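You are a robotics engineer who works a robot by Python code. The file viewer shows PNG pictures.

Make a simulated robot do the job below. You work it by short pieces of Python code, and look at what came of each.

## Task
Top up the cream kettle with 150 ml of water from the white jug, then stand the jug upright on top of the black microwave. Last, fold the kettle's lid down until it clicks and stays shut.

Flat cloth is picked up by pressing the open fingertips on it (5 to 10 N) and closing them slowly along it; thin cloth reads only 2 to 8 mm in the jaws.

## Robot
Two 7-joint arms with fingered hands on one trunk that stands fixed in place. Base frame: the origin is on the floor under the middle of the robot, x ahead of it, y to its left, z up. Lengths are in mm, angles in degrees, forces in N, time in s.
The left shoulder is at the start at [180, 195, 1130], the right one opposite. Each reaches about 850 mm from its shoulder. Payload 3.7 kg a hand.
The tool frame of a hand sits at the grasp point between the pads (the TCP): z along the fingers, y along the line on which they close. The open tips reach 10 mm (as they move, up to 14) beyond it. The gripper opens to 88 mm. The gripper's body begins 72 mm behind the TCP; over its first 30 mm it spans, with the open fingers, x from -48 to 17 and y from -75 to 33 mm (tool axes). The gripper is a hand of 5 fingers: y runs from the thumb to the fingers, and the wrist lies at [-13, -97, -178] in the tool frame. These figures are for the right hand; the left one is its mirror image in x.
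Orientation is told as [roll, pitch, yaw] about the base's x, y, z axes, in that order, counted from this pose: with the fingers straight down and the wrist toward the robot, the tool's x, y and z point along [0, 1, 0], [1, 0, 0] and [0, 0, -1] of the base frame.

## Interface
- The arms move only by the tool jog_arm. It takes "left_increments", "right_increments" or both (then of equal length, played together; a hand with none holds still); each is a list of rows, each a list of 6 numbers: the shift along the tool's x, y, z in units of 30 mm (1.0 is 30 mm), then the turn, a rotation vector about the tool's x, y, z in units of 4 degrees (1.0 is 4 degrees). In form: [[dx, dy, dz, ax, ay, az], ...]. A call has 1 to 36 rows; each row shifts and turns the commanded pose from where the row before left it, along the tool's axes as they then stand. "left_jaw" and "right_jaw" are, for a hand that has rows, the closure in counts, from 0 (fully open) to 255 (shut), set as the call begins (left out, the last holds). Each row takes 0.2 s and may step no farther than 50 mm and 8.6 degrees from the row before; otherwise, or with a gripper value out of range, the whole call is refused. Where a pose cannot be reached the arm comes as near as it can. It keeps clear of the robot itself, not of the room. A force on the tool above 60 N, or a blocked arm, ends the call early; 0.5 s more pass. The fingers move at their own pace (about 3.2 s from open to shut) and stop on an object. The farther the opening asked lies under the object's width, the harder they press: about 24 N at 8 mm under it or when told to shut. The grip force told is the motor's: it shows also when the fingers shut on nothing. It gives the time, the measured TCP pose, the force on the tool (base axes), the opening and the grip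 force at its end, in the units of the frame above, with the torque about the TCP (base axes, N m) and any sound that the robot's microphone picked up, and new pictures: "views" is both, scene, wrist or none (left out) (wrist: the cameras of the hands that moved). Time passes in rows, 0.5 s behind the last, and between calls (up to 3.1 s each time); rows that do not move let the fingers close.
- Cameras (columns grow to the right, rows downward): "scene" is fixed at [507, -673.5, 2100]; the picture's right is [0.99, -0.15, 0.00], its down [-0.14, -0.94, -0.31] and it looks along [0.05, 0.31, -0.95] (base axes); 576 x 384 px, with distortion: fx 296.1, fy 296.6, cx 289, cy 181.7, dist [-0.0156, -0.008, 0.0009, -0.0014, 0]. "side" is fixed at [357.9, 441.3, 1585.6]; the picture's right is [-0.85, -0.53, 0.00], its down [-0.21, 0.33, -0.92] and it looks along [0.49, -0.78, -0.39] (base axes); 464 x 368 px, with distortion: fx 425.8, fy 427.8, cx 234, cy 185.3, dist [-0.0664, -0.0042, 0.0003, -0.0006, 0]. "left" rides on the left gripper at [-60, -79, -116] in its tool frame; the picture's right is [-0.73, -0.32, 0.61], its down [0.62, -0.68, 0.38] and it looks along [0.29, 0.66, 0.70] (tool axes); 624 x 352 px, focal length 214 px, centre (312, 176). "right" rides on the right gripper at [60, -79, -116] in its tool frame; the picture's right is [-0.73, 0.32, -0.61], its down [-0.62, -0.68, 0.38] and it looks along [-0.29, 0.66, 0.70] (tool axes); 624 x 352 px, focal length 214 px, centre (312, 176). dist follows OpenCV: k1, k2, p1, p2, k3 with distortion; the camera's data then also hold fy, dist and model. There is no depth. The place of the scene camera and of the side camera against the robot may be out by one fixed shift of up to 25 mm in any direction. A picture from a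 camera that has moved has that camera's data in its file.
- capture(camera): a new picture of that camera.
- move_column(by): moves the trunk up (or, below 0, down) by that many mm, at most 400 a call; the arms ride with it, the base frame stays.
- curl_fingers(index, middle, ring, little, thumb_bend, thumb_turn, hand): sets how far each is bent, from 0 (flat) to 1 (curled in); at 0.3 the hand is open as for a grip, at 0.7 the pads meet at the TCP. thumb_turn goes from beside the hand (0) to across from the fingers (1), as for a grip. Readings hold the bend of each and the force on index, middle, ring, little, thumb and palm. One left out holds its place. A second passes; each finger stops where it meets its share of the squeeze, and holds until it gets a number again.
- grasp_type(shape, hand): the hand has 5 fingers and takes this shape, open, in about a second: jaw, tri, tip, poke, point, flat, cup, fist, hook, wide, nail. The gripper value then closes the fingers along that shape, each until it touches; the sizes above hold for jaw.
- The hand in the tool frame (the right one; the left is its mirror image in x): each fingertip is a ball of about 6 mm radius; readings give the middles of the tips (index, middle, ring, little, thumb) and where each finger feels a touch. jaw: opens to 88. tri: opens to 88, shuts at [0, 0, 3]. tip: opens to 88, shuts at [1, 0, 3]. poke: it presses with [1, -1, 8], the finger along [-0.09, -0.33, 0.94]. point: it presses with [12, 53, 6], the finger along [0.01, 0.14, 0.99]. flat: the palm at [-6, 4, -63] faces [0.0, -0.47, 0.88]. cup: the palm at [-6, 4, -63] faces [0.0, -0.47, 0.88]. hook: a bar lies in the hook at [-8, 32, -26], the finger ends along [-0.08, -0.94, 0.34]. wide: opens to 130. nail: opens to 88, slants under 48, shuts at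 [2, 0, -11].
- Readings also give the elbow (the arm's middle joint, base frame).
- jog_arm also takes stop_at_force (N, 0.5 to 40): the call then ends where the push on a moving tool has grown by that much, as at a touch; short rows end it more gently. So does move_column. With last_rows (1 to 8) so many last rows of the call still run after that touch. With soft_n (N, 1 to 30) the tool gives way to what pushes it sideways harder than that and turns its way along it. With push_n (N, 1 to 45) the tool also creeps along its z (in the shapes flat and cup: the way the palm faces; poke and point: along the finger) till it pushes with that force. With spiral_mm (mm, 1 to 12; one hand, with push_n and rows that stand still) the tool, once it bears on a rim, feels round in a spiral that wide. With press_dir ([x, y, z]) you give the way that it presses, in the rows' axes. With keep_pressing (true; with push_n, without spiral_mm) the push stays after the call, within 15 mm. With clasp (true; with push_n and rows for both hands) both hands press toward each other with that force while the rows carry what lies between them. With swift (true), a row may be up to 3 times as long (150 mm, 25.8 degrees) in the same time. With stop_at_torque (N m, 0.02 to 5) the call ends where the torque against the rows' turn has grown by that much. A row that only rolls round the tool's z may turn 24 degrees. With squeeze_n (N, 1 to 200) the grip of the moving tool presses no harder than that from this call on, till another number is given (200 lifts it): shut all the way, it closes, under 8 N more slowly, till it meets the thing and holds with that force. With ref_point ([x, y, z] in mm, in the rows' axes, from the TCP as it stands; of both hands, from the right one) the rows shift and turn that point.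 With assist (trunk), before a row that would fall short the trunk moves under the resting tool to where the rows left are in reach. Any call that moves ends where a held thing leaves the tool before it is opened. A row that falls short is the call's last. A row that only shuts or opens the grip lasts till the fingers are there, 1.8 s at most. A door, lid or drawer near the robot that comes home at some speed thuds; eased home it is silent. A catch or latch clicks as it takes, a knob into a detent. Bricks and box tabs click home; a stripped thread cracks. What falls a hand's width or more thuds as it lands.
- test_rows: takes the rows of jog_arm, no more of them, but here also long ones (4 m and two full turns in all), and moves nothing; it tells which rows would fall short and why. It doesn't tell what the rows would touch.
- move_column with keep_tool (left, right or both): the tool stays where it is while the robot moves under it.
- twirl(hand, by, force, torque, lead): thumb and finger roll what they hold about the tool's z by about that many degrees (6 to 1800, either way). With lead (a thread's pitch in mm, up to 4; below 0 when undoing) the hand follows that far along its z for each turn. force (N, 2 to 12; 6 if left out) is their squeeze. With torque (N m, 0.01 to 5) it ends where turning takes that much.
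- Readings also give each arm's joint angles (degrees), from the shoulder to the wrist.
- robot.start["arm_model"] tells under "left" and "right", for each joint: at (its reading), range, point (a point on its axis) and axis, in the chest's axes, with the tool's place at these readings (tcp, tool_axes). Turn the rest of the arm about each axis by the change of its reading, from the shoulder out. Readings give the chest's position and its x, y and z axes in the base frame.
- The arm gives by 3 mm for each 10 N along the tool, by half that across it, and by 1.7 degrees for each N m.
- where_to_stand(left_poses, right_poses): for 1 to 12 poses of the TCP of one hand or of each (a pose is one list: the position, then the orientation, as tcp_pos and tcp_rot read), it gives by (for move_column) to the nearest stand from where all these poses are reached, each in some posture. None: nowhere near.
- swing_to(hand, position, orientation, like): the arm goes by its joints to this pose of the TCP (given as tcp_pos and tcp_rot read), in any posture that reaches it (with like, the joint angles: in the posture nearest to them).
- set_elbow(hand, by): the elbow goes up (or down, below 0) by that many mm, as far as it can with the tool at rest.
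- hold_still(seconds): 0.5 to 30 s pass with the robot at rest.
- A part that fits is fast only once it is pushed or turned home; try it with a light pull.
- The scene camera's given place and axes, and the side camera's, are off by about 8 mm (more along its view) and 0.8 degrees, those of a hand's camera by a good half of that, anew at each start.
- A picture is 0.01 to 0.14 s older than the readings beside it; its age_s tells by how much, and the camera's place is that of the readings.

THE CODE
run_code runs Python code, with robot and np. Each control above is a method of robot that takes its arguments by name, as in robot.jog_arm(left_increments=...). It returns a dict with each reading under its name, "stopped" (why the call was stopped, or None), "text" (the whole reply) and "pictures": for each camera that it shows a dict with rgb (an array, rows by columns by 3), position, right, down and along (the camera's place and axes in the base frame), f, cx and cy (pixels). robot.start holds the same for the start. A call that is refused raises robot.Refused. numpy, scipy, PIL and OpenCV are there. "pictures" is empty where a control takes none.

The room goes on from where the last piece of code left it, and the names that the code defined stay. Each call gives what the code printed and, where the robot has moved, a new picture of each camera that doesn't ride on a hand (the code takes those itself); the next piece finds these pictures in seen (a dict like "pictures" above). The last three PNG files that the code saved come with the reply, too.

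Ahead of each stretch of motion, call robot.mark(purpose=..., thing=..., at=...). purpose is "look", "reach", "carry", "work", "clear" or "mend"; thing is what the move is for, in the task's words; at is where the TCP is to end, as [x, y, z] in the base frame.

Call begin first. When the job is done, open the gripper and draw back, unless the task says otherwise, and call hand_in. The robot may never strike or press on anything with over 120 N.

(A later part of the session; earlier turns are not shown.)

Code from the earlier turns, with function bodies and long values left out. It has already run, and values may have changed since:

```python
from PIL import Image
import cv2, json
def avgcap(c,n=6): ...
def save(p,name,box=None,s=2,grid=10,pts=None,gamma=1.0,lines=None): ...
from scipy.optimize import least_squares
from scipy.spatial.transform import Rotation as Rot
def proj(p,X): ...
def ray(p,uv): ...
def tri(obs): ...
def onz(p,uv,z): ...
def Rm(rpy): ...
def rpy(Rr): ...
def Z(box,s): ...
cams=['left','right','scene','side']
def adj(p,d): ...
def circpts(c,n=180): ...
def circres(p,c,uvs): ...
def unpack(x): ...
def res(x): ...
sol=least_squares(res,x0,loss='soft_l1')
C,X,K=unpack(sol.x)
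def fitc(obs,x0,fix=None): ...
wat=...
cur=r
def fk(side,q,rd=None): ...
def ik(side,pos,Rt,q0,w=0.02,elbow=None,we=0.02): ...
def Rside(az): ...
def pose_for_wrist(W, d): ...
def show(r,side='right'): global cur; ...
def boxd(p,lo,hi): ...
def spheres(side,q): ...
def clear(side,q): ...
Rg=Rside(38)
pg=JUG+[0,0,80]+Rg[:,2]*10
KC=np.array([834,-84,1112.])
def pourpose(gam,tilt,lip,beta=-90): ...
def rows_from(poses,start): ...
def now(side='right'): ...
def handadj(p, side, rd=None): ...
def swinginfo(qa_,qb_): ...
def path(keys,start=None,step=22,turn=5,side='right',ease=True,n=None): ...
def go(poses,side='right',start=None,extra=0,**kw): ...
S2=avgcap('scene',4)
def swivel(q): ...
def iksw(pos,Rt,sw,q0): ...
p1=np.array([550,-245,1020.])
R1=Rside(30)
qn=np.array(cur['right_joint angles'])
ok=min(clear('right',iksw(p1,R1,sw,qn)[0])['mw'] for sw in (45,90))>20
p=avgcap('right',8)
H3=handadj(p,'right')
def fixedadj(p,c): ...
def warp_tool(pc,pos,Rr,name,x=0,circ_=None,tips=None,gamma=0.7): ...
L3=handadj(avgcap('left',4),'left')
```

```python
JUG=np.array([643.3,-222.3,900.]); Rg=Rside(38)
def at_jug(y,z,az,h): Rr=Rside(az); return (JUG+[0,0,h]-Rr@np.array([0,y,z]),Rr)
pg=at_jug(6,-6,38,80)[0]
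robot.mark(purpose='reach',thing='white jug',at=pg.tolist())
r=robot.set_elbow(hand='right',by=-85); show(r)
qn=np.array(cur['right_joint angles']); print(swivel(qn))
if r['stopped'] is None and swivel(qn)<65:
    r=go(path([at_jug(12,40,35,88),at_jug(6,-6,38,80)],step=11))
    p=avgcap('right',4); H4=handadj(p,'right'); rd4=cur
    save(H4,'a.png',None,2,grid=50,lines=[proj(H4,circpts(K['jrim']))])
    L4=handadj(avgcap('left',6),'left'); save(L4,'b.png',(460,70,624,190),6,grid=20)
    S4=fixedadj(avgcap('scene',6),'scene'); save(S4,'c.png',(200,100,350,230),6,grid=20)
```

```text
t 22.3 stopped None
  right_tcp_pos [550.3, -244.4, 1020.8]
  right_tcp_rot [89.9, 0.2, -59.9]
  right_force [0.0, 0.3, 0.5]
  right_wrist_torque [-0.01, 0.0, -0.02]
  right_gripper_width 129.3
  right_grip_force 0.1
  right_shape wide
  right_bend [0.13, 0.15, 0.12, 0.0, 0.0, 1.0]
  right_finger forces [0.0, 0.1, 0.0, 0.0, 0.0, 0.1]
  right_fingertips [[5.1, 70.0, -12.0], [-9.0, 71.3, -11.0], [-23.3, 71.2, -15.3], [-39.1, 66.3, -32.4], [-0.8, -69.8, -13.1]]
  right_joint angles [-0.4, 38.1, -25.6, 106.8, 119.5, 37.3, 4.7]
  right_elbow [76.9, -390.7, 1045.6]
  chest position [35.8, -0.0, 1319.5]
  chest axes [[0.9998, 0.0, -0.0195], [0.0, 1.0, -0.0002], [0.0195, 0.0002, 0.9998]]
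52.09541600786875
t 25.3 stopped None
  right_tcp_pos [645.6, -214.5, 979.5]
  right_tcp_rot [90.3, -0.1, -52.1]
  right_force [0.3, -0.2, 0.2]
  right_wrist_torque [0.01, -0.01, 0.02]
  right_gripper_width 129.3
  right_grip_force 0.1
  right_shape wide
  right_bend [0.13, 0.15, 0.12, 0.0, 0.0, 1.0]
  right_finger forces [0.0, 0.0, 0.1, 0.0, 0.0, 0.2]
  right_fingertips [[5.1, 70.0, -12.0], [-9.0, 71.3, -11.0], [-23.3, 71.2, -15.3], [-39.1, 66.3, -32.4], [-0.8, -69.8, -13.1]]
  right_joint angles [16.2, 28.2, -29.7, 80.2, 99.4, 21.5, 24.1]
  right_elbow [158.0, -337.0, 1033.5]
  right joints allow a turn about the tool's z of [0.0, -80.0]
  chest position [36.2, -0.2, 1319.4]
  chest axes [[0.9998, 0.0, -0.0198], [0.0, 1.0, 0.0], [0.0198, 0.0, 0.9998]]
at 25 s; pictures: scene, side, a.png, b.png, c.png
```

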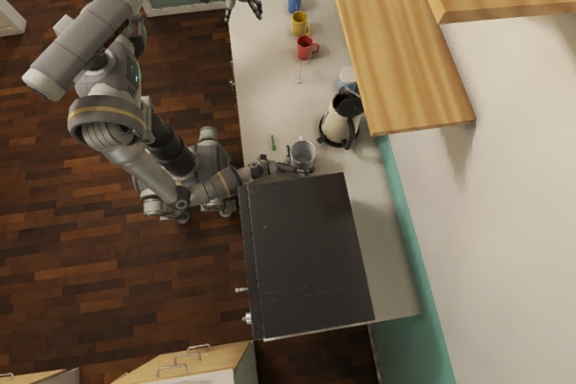

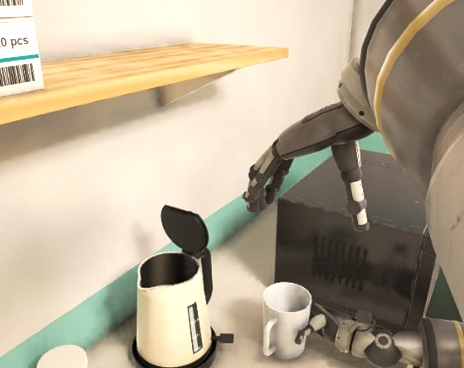

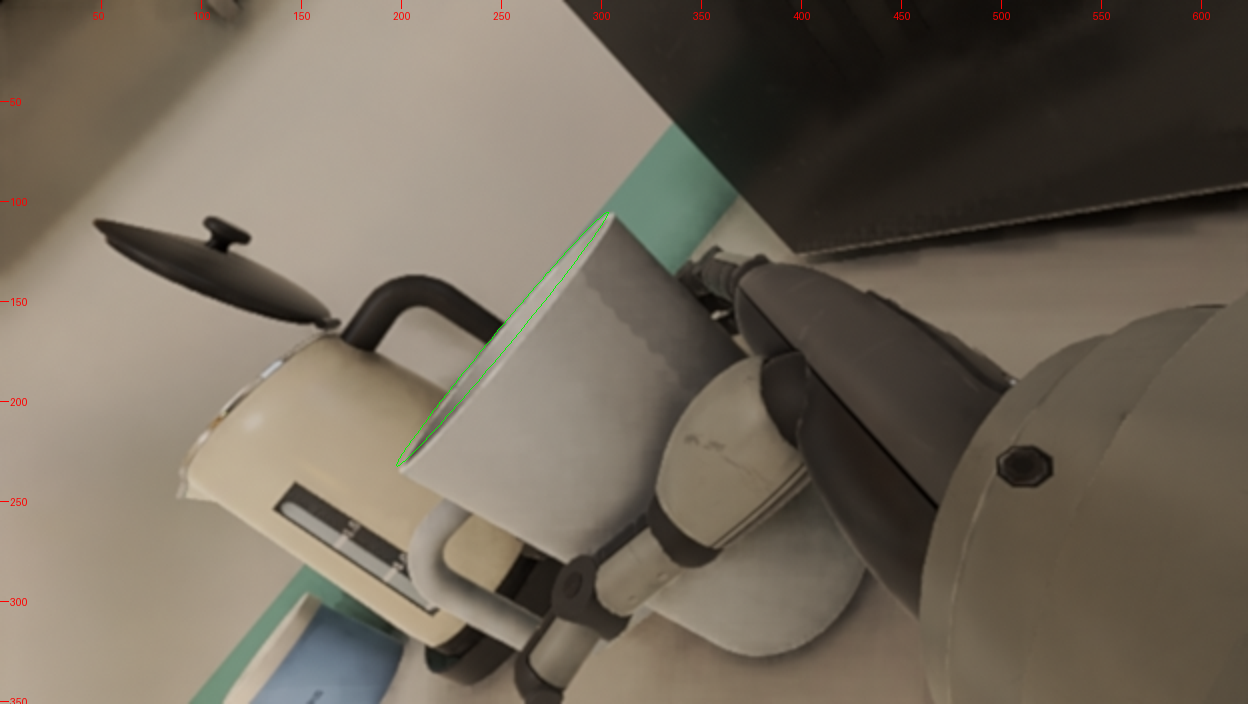

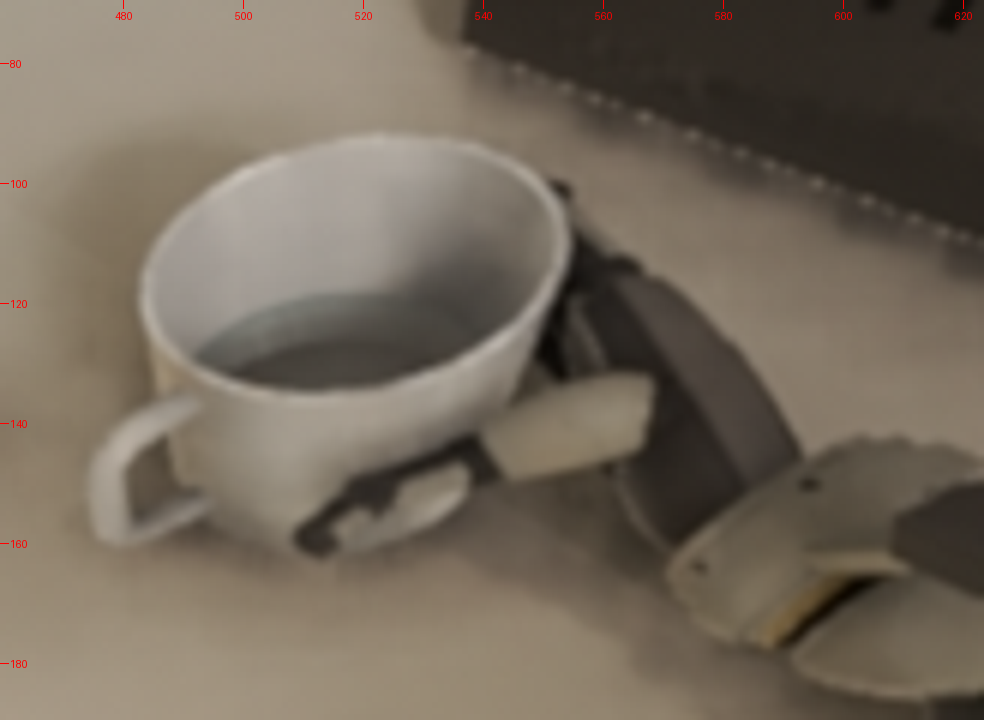

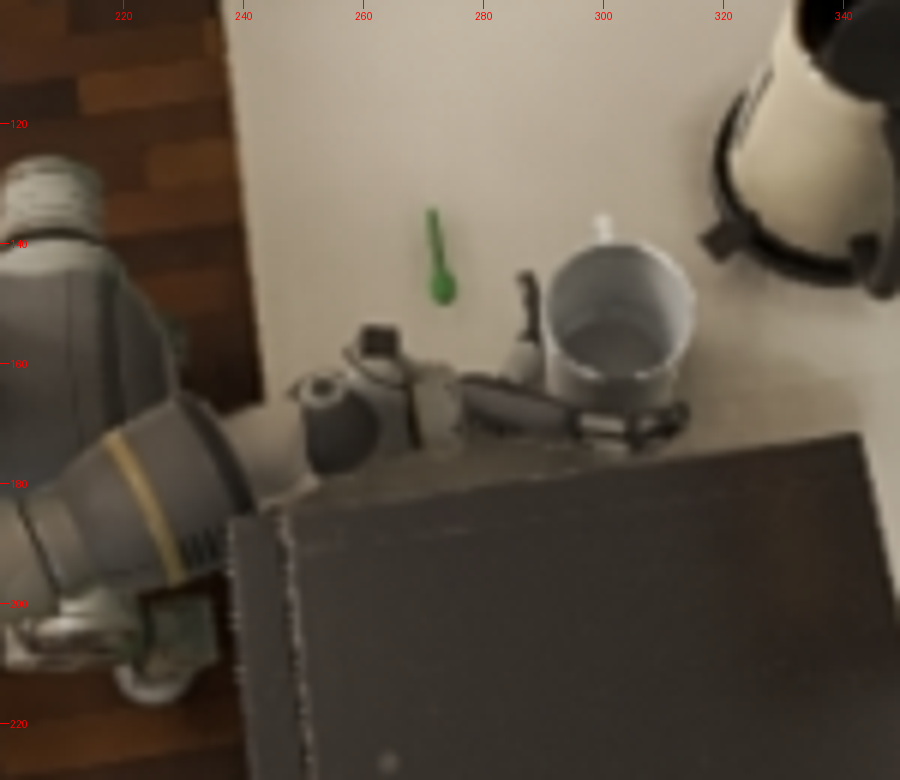

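```python
r=robot.jog_arm(right_increments=[[0]*6]*6,right_jaw=255); show(r)
p=avgcap('right',4); H5=handadj(p,'right'); rd5=cur
save(H5,'a.png',None,2,grid=50,lines=[proj(H5,circpts(K['jrim']))])
L5=handadj(avgcap('left',6),'left'); save(L5,'b.png',(460,70,624,190),6,grid=20)
S5=fixedadj(avgcap('scene',6),'scene'); save(S5,'c.png',(200,100,350,230),6,grid=20)
```

```text
t 28.6 stopped None
  right_tcp_pos [645.1, -214.8, 979.2]
  right_tcp_rot [90.2, -0.2, -52.1]
  right_force [-0.7, -0.1, -0.4]
  right_mean force [-0.23, -0.23, -0.18]
  right_wrist_torque [-0.11, -0.03, -0.01]
  right_gripper_width 86.1
  right_grip_force 23.9
  right_shape wide
  right_bend [0.29, 0.29, 0.3, 0.29, 0.37, 0.96]
  right_finger forces [14.0, 10.2, 6.1, 7.2, 36.4, 0.1]
  right_fingertips [[5.5, 52.6, -0.5], [-8.9, 50.8, 3.1], [-23.3, 50.2, 0.4], [-36.7, 48.6, -16.5], [1.4, -50.4, 0.7]]
  right_touch [[6.0, 48.1, -13.2], [-9.3, 48.9, 2.4], [-22.7, 46.9, 0.3], [-36.9, 36.8, -28.9], [3.1, -45.2, -9.6]]
  right_joint angles [16.1, 28.2, -29.6, 80.3, 99.4, 21.6, 24.0]
  right_elbow [158.0, -337.0, 1033.5]
  right joints allow a turn about the tool's z of [0.0, -80.0]
  chest position [36.1, -0.2, 1319.4]
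  chest axes [[0.9998, 0.0, -0.0198], [0.0, 1.0, 0.0], [0.0198, 0.0, 0.9998]]
at 29 s; pictures: scene, side, a.png, b.png, c.png
```

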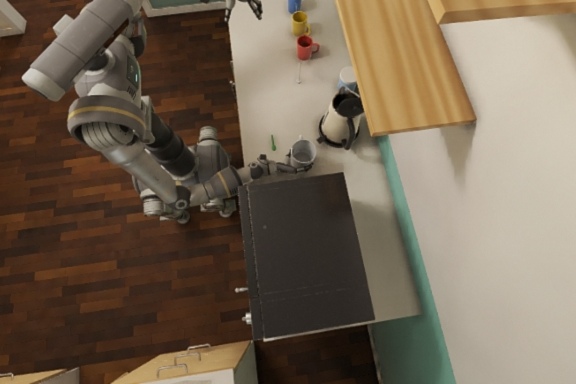

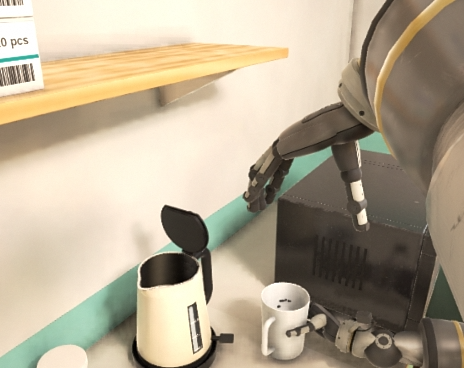

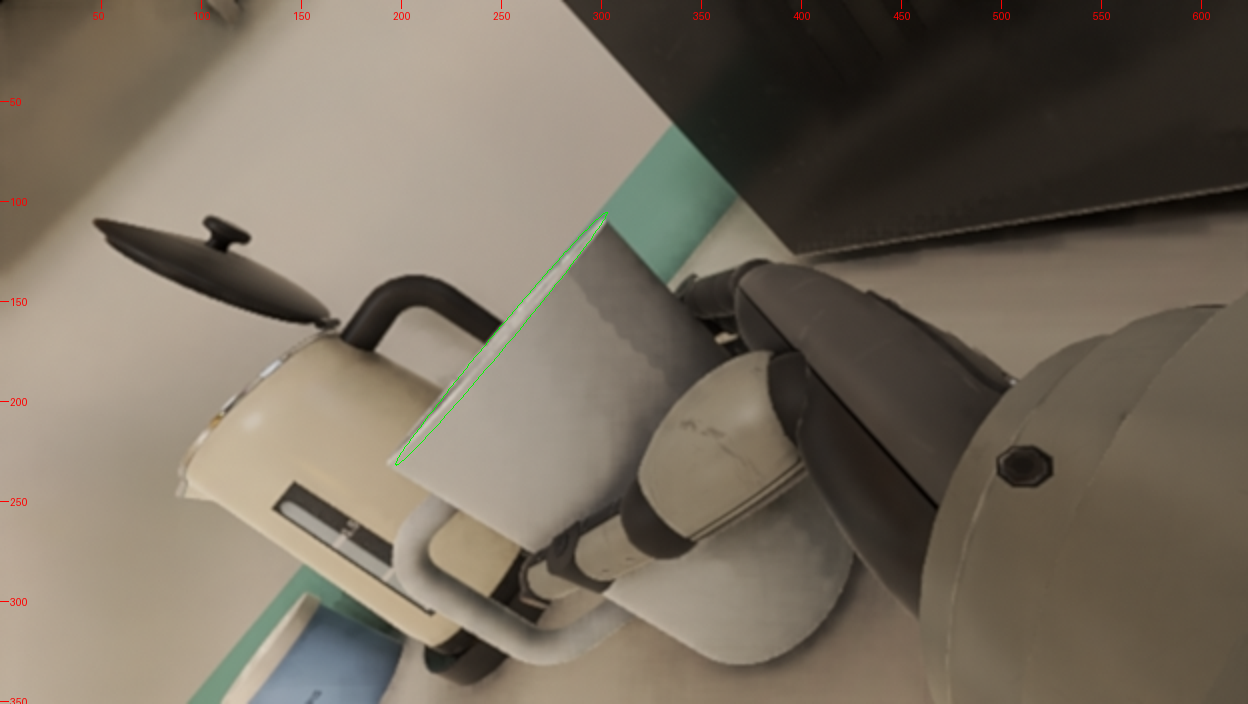

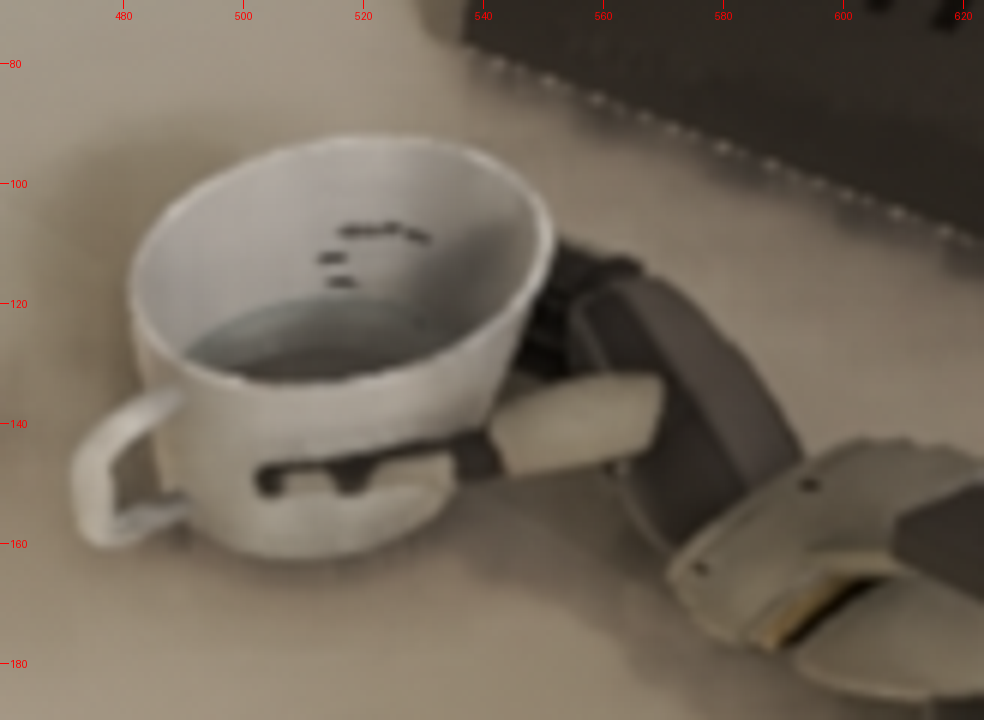

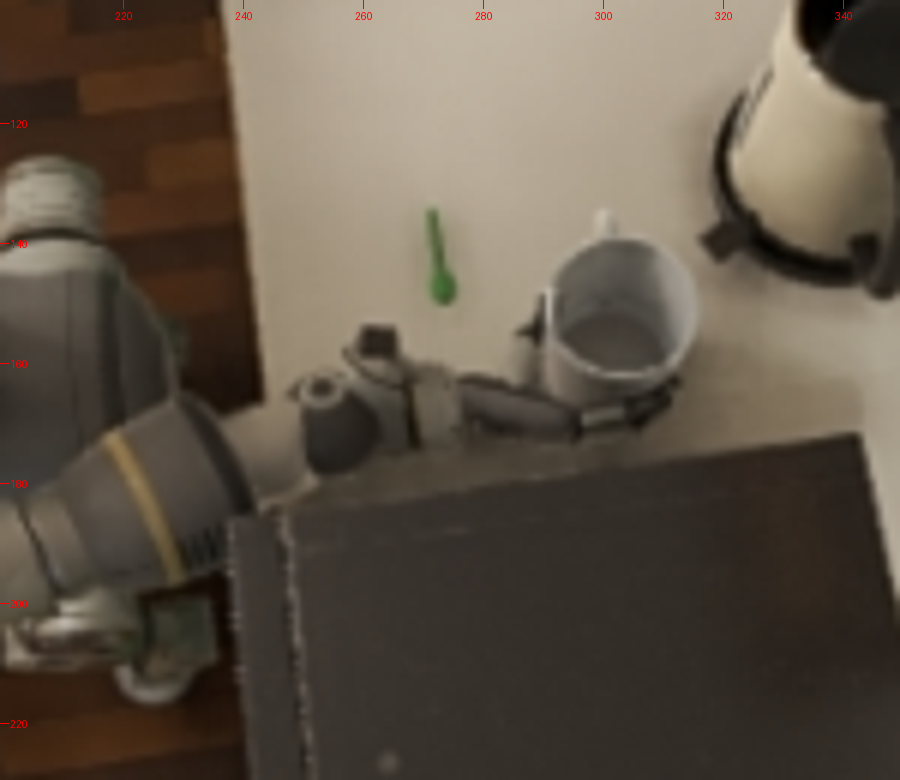

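```python
qn=np.array(cur['right_joint angles']); sw0=swivel(qn); print(sw0)
def f(v):
    q,e=iksw(np.array([648,-190,v[0]]),Rside(v[1]),sw0,qn); a=np.radians(q[4]); return [q[5]*np.cos(a),q[5]*np.sin(a)]
s=least_squares(f,[1050,60],diff_step=1e-3); print(s.x,s.fun)
zs0,az0=s.x
gam,beta=-32,-97; pd=np.array([np.cos(np.radians(gam)),np.sin(np.radians(gam)),0])
p0,R0c=now()
lift=[(p0+[0,3,22],Rside(38+(az0-38)*0.25)),(np.array([648,-190,zs0]),Rside(az0)),(np.array([652,-165,zs0+30]),Rside(az0+12)),(np.array([665,-80,1130]),Rside(72))]
seq=lift+[pourpose(gam,t,KC-pd*b+[0,0,u],beta) for t,b,u in ((15,85,75),(40,45,65),(60,20,50),(80,15,45),(40,45,80),(0,110,130))]+[(np.array([640,-250,1290.]),Rside(40)),(np.array([520,-470,1280.]),Rside(15)),(np.array([520,-470,1250.]),Rside(15))]
print(robot.test_rows(right_increments=rows_from(seq,now()))['text'].split('\n')[0][:300])
q=qn
for p,Rr in path(seq[:8],step=15,turn=4,ease=False)[::3]:
    q,e=ik('right',p,Rr,q); print(p.round(),q.round(),round(e,1))
```

```text
44.822553859326106
[1038.18   54.98] [-0.  0.]
every row is in reach
[ 645. -213.  994.] [ 17.  30. -30.  83. 104.  19.  22.] 0.0
[ 647. -196. 1030.] [ 19.  34. -29.  85. 102.   6.  26.] 0.0
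[ 651. -172. 1061.] [ 22.  30. -22.  84. 108. -12.  17.] 0.0
[ 655. -141. 1090.] [ 28.  34. -30.  85. 106. -11.  26.] 0.0
[ 660. -104. 1118.] [ 30.  30. -30.  88.  82. -14.  48.] 0.0
[ 670.  -65. 1135.] [ 31.  21. -24.  88.  63. -21.  62.] 0.0
[ 695.  -17. 1144.] [ 33.   8. -18.  85.  43. -29.  74.] 0.0
[ 716.    3. 1152.] [ 36.   0. -14.  81.  33. -35.  83.] 0.0
[ 729.   -4. 1162.] [ 40.  -1. -11.  79.  33. -44.  91.] 0.0
[ 741.  -14. 1171.] [ 44.  -2.  -8.  75.  35. -53.  98.] 0.0
[ 755.  -23. 1177.] [ 49.  -2.  -5.  69.  38. -59. 104.] 0.0
[ 767.  -30. 1184.] [ 54.  -2.  -2.  62.  41. -65. 110.] 0.0
[ 775.  -35. 1194.] [ 60.  -2.   0.  55.  43. -71. 116.] 0.0
at 29 s; pictures: scene, side
```

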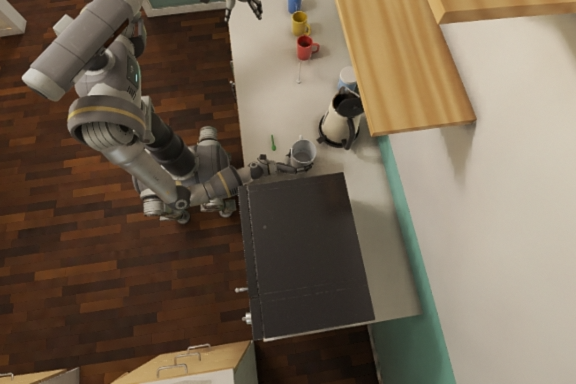

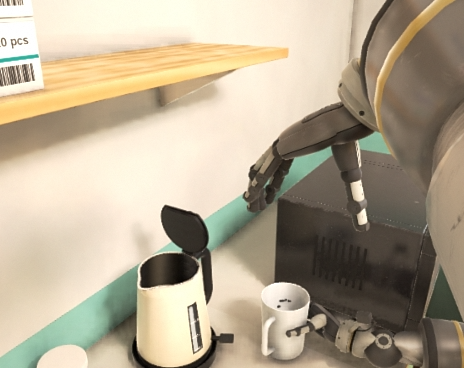

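```python
lift[-1]=(np.array([665,-75,1130.]),Rside(68))
robot.mark(purpose='carry',thing='white jug',at=lift[-1][0].tolist())
r=go(path(lift,step=13,turn=3))
Wl=[]
def weigh(s,tag):
    global cur
    r=robot.hold_still(seconds=s); cur=r; Wl.append((tag,s,r['right_mean force'])); print(tag,s,r['right_mean force'],r['right_wrist_torque'],[ (k,v) for k,v in r.items() if 'sound' in k or 'hear' in k]); return r
if r['stopped'] is None: weigh(5,'upright')
p=avgcap('right',6); H6=handadj(p,'right'); rd6=cur
save(H6,'a.png',None,2,grid=50,lines=[proj(H6,circpts(K['krim']))])
L6=handadj(avgcap('left',6),'left'); save(L6,'b.png',(340,30,580,230),4.5,grid=20)
S6=fixedadj(avgcap('scene',6),'scene'); D6=fixedadj(avgcap('side',6),'side'); save(S6,'c.png',(230,50,380,170),6,grid=20)
```

```text
t 33.8 stopped None
  right_tcp_pos [665.4, -75.5, 1129.4]
  right_tcp_rot [90.0, 0.1, -22.1]
  right_force [-0.3, 0.1, -4.2]
  right_wrist_torque [-0.02, 0.01, 0.0]
  right_gripper_width 86.1
  right_grip_force 24.1
  right_shape wide
  right_bend [0.3, 0.29, 0.3, 0.29, 0.36, 0.97]
  right_finger forces [12.6, 9.4, 7.6, 5.1, 33.5, 0.0]
  right_fingertips [[4.8, 51.8, -1.9], [-8.9, 50.8, 3.1], [-23.3, 50.2, 0.4], [-36.6, 48.7, -16.1], [0.1, -51.1, 0.4]]
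  right_touch [[6.2, 48.1, -12.6], [-8.8, 48.2, 2.8], [-22.7, 47.3, -0.5], [-37.8, 35.2, -28.6], [1.6, -44.6, -8.9]]
  right_joint angles [28.7, 22.0, -23.9, 90.1, 56.0, -18.6, 66.0]
  right_elbow [224.0, -309.8, 1055.1]
  right joints allow a turn about the tool's z of [160.0, -10.0]
  chest position [37.2, 0.1, 1318.0]
  chest axes [[0.9998, 0.0, -0.0206], [0.0, 1.0, -0.0001], [0.0206, 0.0001, 0.9998]]
upright 5 [-0.06, -0.02, -3.19] [-0.01, -0.01, 0.02] []
at 39 s; pictures: scene, side, a.png, b.png, c.png
```

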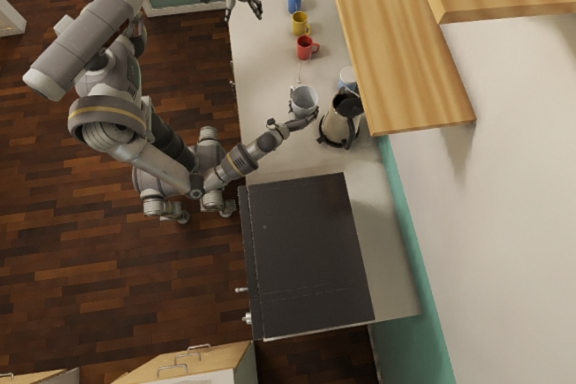

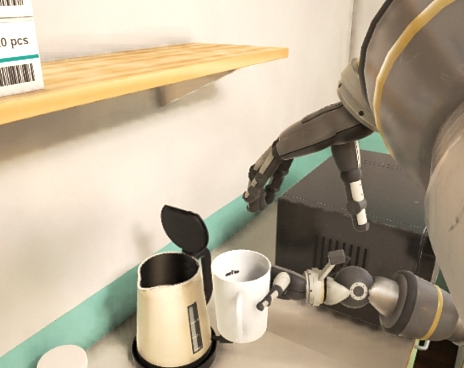

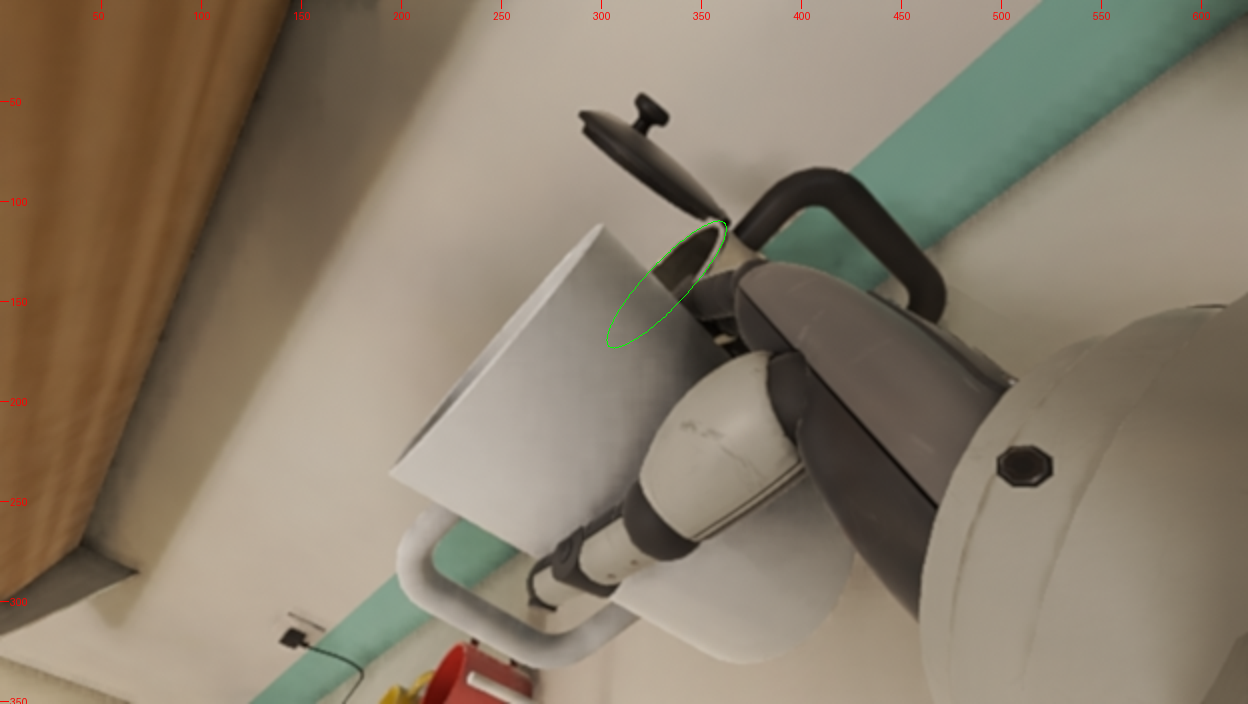

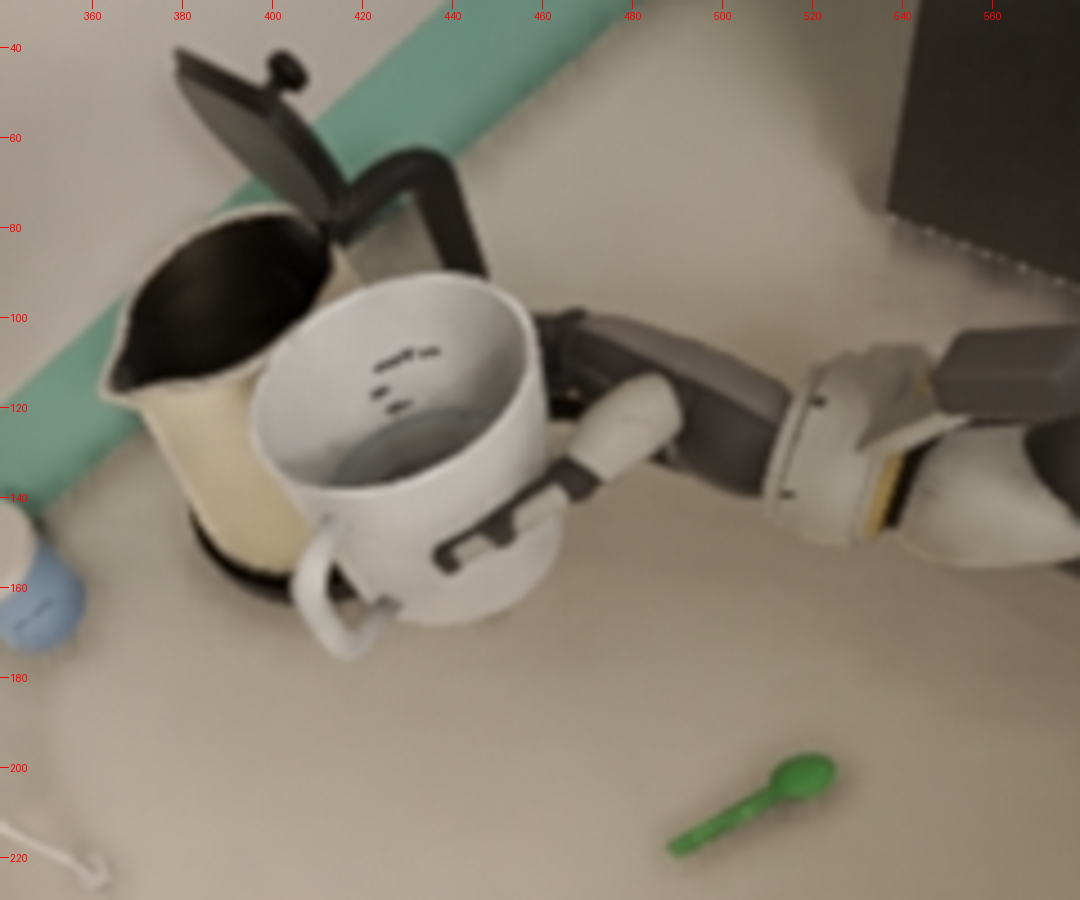

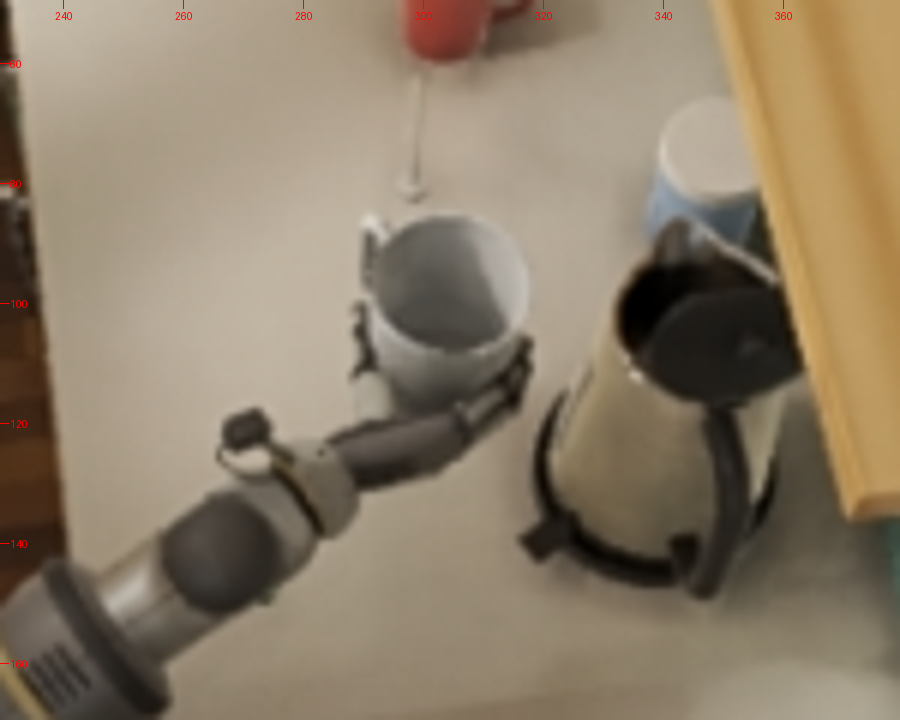

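```python
save(H4,'a.png',(185,95,445,345),4,grid=20)
save(H6,'b.png',(185,95,445,345),4,grid=20)
save(L6,'c.png',(385,80,485,180),10,grid=10)
```

```text
at 39 s; pictures: a.png, b.png, c.png
```

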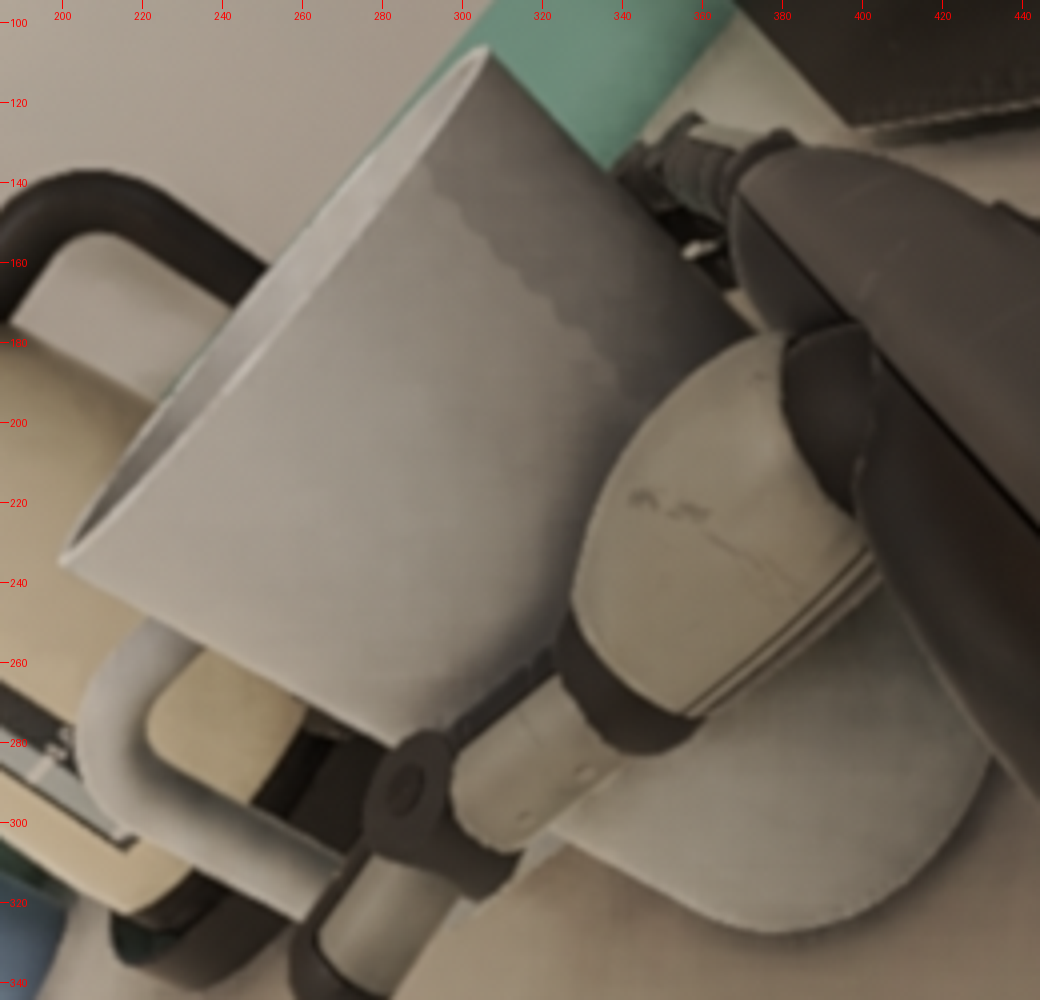

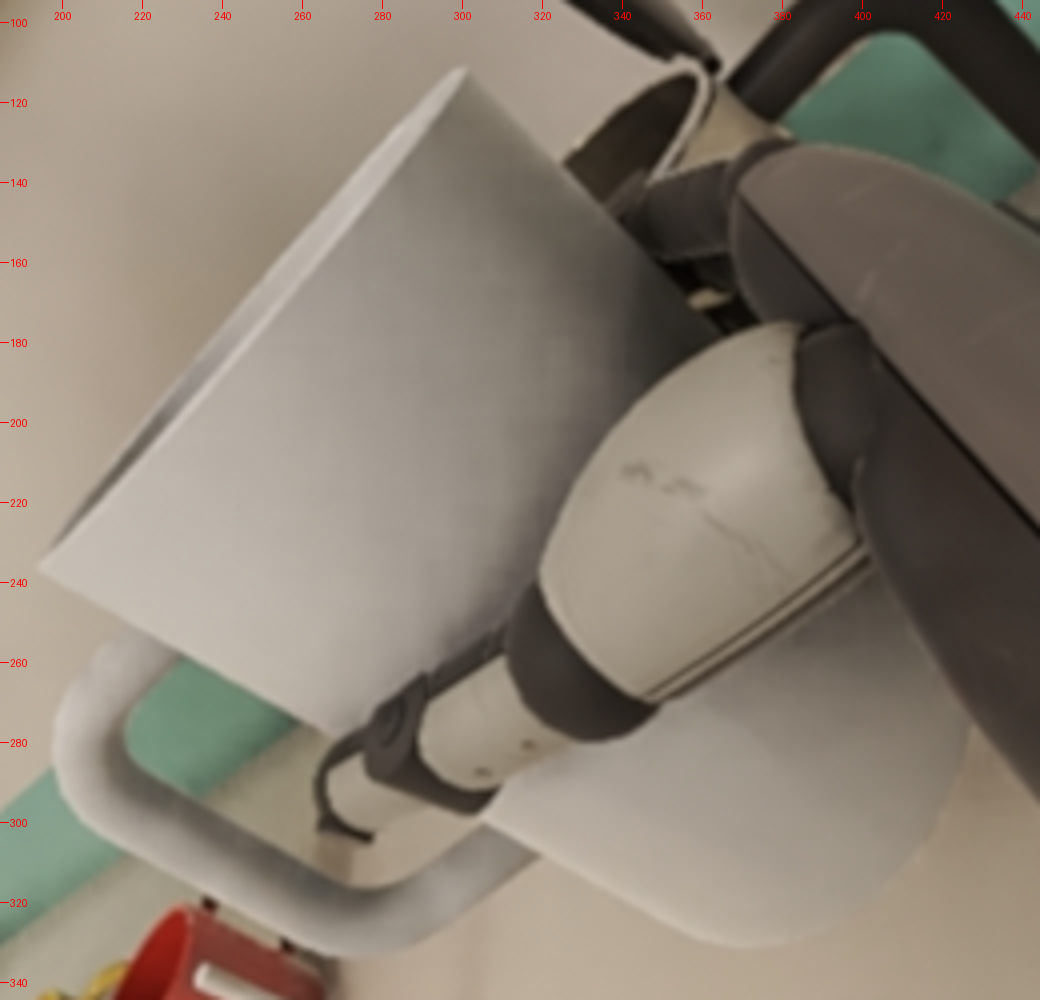

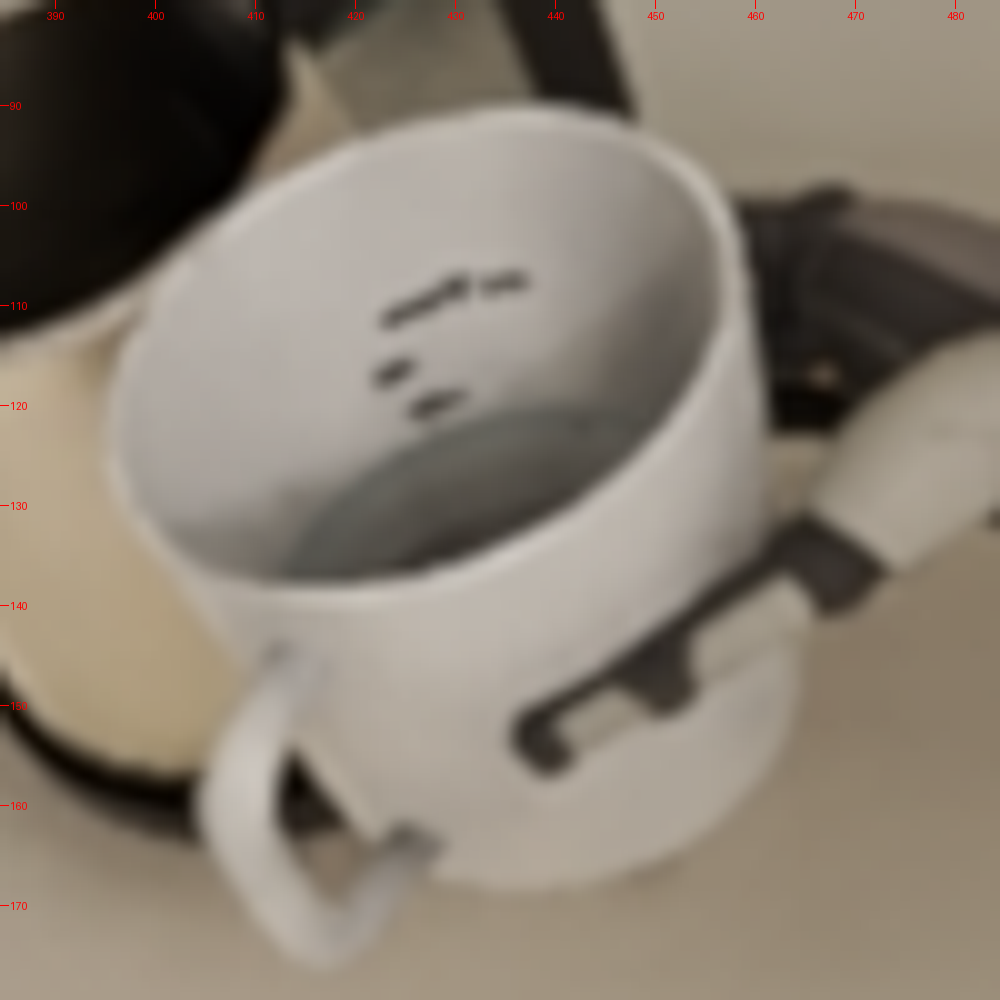

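```python
z4=Z((185,95),4)
sil4=[z4(*q) for q in [(492,50),(550,112),(610,175),(690,262),(755,330),(62,565),(150,613),(220,652),(300,696),(385,742),(560,836),(680,900),(740,928),(790,933),(860,915),(920,872),(965,815),(990,765),(478,46),(420,100),(340,184),(268,268),(180,378),(110,478),(64,550)]]
sil6=[z4(*q) for q in [(467,67),(515,115),(562,165),(620,225),(715,330),(40,570),(110,612),(190,656),(290,712),(490,824),(580,876),(670,925),(730,946),(790,942),(860,908),(915,855),(950,790),(970,725),(455,69),(400,125),(330,200),(260,282),(180,378),(110,465),(55,540)]]
def ring(c,a,rad,n=96):
    a=a/np.linalg.norm(a); u=np.cross(a,[0.3,0.9,0.1]); u/=np.linalg.norm(u); v=np.cross(a,u); t=np.linspace(0,2*np.pi,n+1)
    return c+rad*(np.outer(np.cos(t),u)+np.outer(np.sin(t),v))
from scipy.spatial import ConvexHull
def hull(pc,top,a,shape):
    rt,rb,h=shape; Q=proj(pc,np.vstack([ring(top,a,rt),ring(top-a*h,a,rb)])); return ConvexHull(Q),Q
def silres(pc,top,a,shape,uv):
    Hh,Q=hull(pc,top,a,shape); return (np.asarray(uv)@Hh.equations[:,:2].T+Hh.equations[:,2]).max(1)
def unit(v): v=np.asarray(v,float); return v/np.linalg.norm(v)
s=least_squares(lambda x:np.r_[silres(H4,x[:3],unit([x[6],x[7],1]),x[3:6],sil4)/0.4,(x[0]-643.6)/1.5,(x[1]+222)/1.5,(x[2]-x[5]-901)/1.5,x[6:]/0.01],[643,-222,1031,50,43,130,0,0]); print(s.x,s.x[6:]*57.3,np.std(s.fun))
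shape=s.x[3:6]; top4=s.x[:3]
def fitpose(pc,uv,rd):
    pos=np.array(rd['right_tcp_pos']); Rr=Rm(rd['right_tcp_rot'])
    s=least_squares(lambda x:silres(pc,pos+Rr@x[:3],Rr@unit([1,x[3],x[4]]),shape,uv),[51,3,-3,0,0],loss='soft_l1',f_scale=0.4)
    return s.x[:3],unit([1,s.x[3],s.x[4]]),np.std(s.fun)
for pc,uv,rd in ((H4,sil4,rd4),(H6,sil6,rd6)):
    t_,a_,e=fitpose(pc,uv,rd); print(t_,np.degrees(a_[1:]),e)
topT,axT=t_,a_
pos,Rr=now(); topW=pos+Rr@topT; axW=Rr@axT
# water level from left camera
z6=Z((385,80),10); wuv=[z6(*q) for q in [(287,560),(320,510),(370,465),(430,432),(490,410),(550,402),(610,407)]]
def rin(h,wall=1.8): return shape[1]+(shape[0]-shape[1])*h/shape[2]-wall
def lev(pc,topW,axW,uv):
    s=least_squares(lambda x:circres(pc,np.r_[topW-axW*(shape[2]-x[0]),rin(x[0])],uv),[50.]); return s.x[0].round(1),np.std(s.fun).round(2)
print('level',lev(L6,topW,axW,wuv),lev(C['left'],top4,np.array([0,0,1.]),wat['left']),lev(C['right'],top4,np.array([0,0,1.]),wat['right']))
save(L6,'a.png',(385,80,485,180),10,lines=[proj(L6,ring(topW,axW,shape[0])),proj(L6,ring(topW-axW*shape[2],axW,shape[1]))])
def vol_level(h,fl=3): hs=np.linspace(fl,h,200); return np.trapezoid(np.pi*rin(hs)**2,hs)/1000
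def vol_tilt(t,fl=3,head=0):
    hs=np.linspace(fl,shape[2],400); r_=rin(hs); tt=np.radians(t)
    x=rin(shape[2])-(shape[2]-hs)/np.tan(tt)-head/np.sin(tt); c=np.clip(x/r_,-1,1)
    return np.trapezoid(r_**2*(np.arccos(c)-c*np.sqrt(1-c*c)),hs)/1000
print([(h,round(vol_level(h))) for h in (15,20,25,46,48,50,52,54)])
print([(t,round(vol_tilt(t))) for t in range(52,80,2)])
```

```text
[ 644.09 -221.2  1030.11   49.81   44.51  128.57   -0.02    0.  ] [-0.92  0.13] 0.7174064000846189
[50.61  4.39 -5.17] [-0.6  -0.46] 0.2803546689875722
[50.79  3.93  1.38] [ 0.32 -1.08] 0.47543770963857573
level (np.float64(46.0), np.float64(0.75)) (np.float64(47.1), np.float64(0.41)) (np.float64(44.7), np.float64(0.39))
[(15, 70), (20, 100), (25, 130), (46, 258), (48, 271), (50, 283), (52, 296), (54, 309)]
[(52, 403), (54, 374), (56, 344), (58, 313), (60, 283), (62, 253), (64, 225), (66, 197), (68, 171), (70, 145), (72, 122), (74, 99), (76, 79), (78, 60)]
at 39 s; pictures: a.png
```

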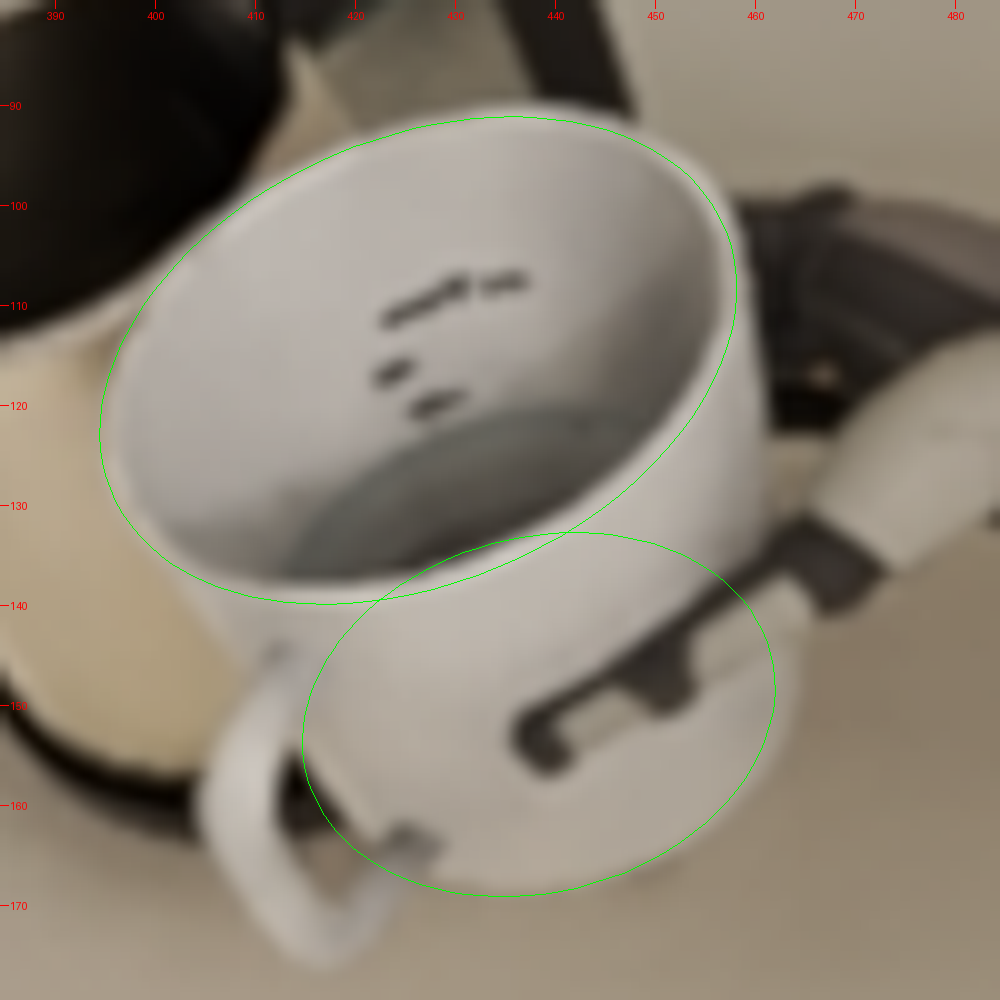

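```python
KC=np.array([833.7,-84.3,1112.4]); gam,beta=-30,-85
pd=np.array([np.cos(np.radians(gam)),np.sin(np.radians(gam)),0]); tax=np.cross([0,0,1],pd); Rp0=Rside(gam-beta)
topT=np.array([50.8,3.5,0.5]); lipT=topT+Rp0.T@pd*49
def pp(tilt,back,up):
    Rr=Rot.from_rotvec(tax*np.radians(tilt)).as_matrix()@Rp0
    return KC+[0,3,0]-pd*back+[0,0,up]-Rr@lipT,Rr
from scipy.spatial import cKDTree
ez=np.array([0,0,1.])
kp=[ring(np.array([KC[0],KC[1],z]),ez,59+(1113-z)*0.125) for z in np.arange(930,1115,4.)]
kp+=[np.array([[833+sx*(1-t)*32,-37+t*35,z] for t in np.linspace(0,1,12) for sx in(-1,1) for z in (1114,1105)])]
lidp=np.vstack([ring(np.array([833,yy,1177.]),np.array([0,1,-0.14]),rr_) for yy in(-127,-140) for rr_ in np.arange(4,61,4)])
TK=cKDTree(np.vstack(kp)); TL=cKDTree(lidp)
ex=np.array([1,0,0.])
jp=np.vstack([ring(topT-ex*d,ex,50-d*5.3/128.6,48) for d in np.linspace(0,129,20)])
hp=np.array([[x,3.5+rr_*np.cos(np.radians(a)),0.5+rr_*np.sin(np.radians(a))] for x in np.arange(-46,19,4) for a,rr_ in ((10,56),(0,60),(-10,64),(-20,67),(-30,70),(-45,73),(-60,78),(-75,85),(-90,100))])
def kcl(pose):
    W=np.vstack([jp,hp])@pose[1].T+pose[0]; return round(TK.query(W)[0].min()),round(TL.query(W)[0].min())
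keys=[pp(15,88,72),pp(32,52,70),pp(46,28,62),pp(56,17,54)]
print([kcl(q) for q in path(keys,step=10,turn=3)])
def upof(t): return np.interp(t,[56,62,74,80],[54,48,37,33])
print([(t,kcl(pp(t,17,upof(t)))) for t in range(56,80,3)])
print(robot.test_rows(right_increments=rows_from(keys+[pp(t,17,upof(t)) for t in (62,70,78)]+keys[::-1],now()))['text'].split('\n')[0][:300])
print(len(path(keys,step=10,turn=3)))
```

```text
[(46, 58), (44, 58), (43, 59), (42, 60), (42, 62), (42, 65), (42, 66), (41, 68), (40, 70), (39, 71), (37, 71), (35, 69), (32, 66), (29, 62), (26, 57), (24, 53), (21, 49), (19, 45), (17, 41), (15, 37), (13, 33), (12, 30), (11, 28), (11, 26), (10, 24), (10, 23), (9, 21), (9, 20), (9, 20)]
[(56, (9, 20)), (59, (10, 19)), (62, (10, 18)), (65, (10, 18)), (68, (11, 17)), (71, (11, 16)), (74, (11, 15)), (77, (11, 14))]
every row is in reach
29
at 39 s; pictures: scene, side
```

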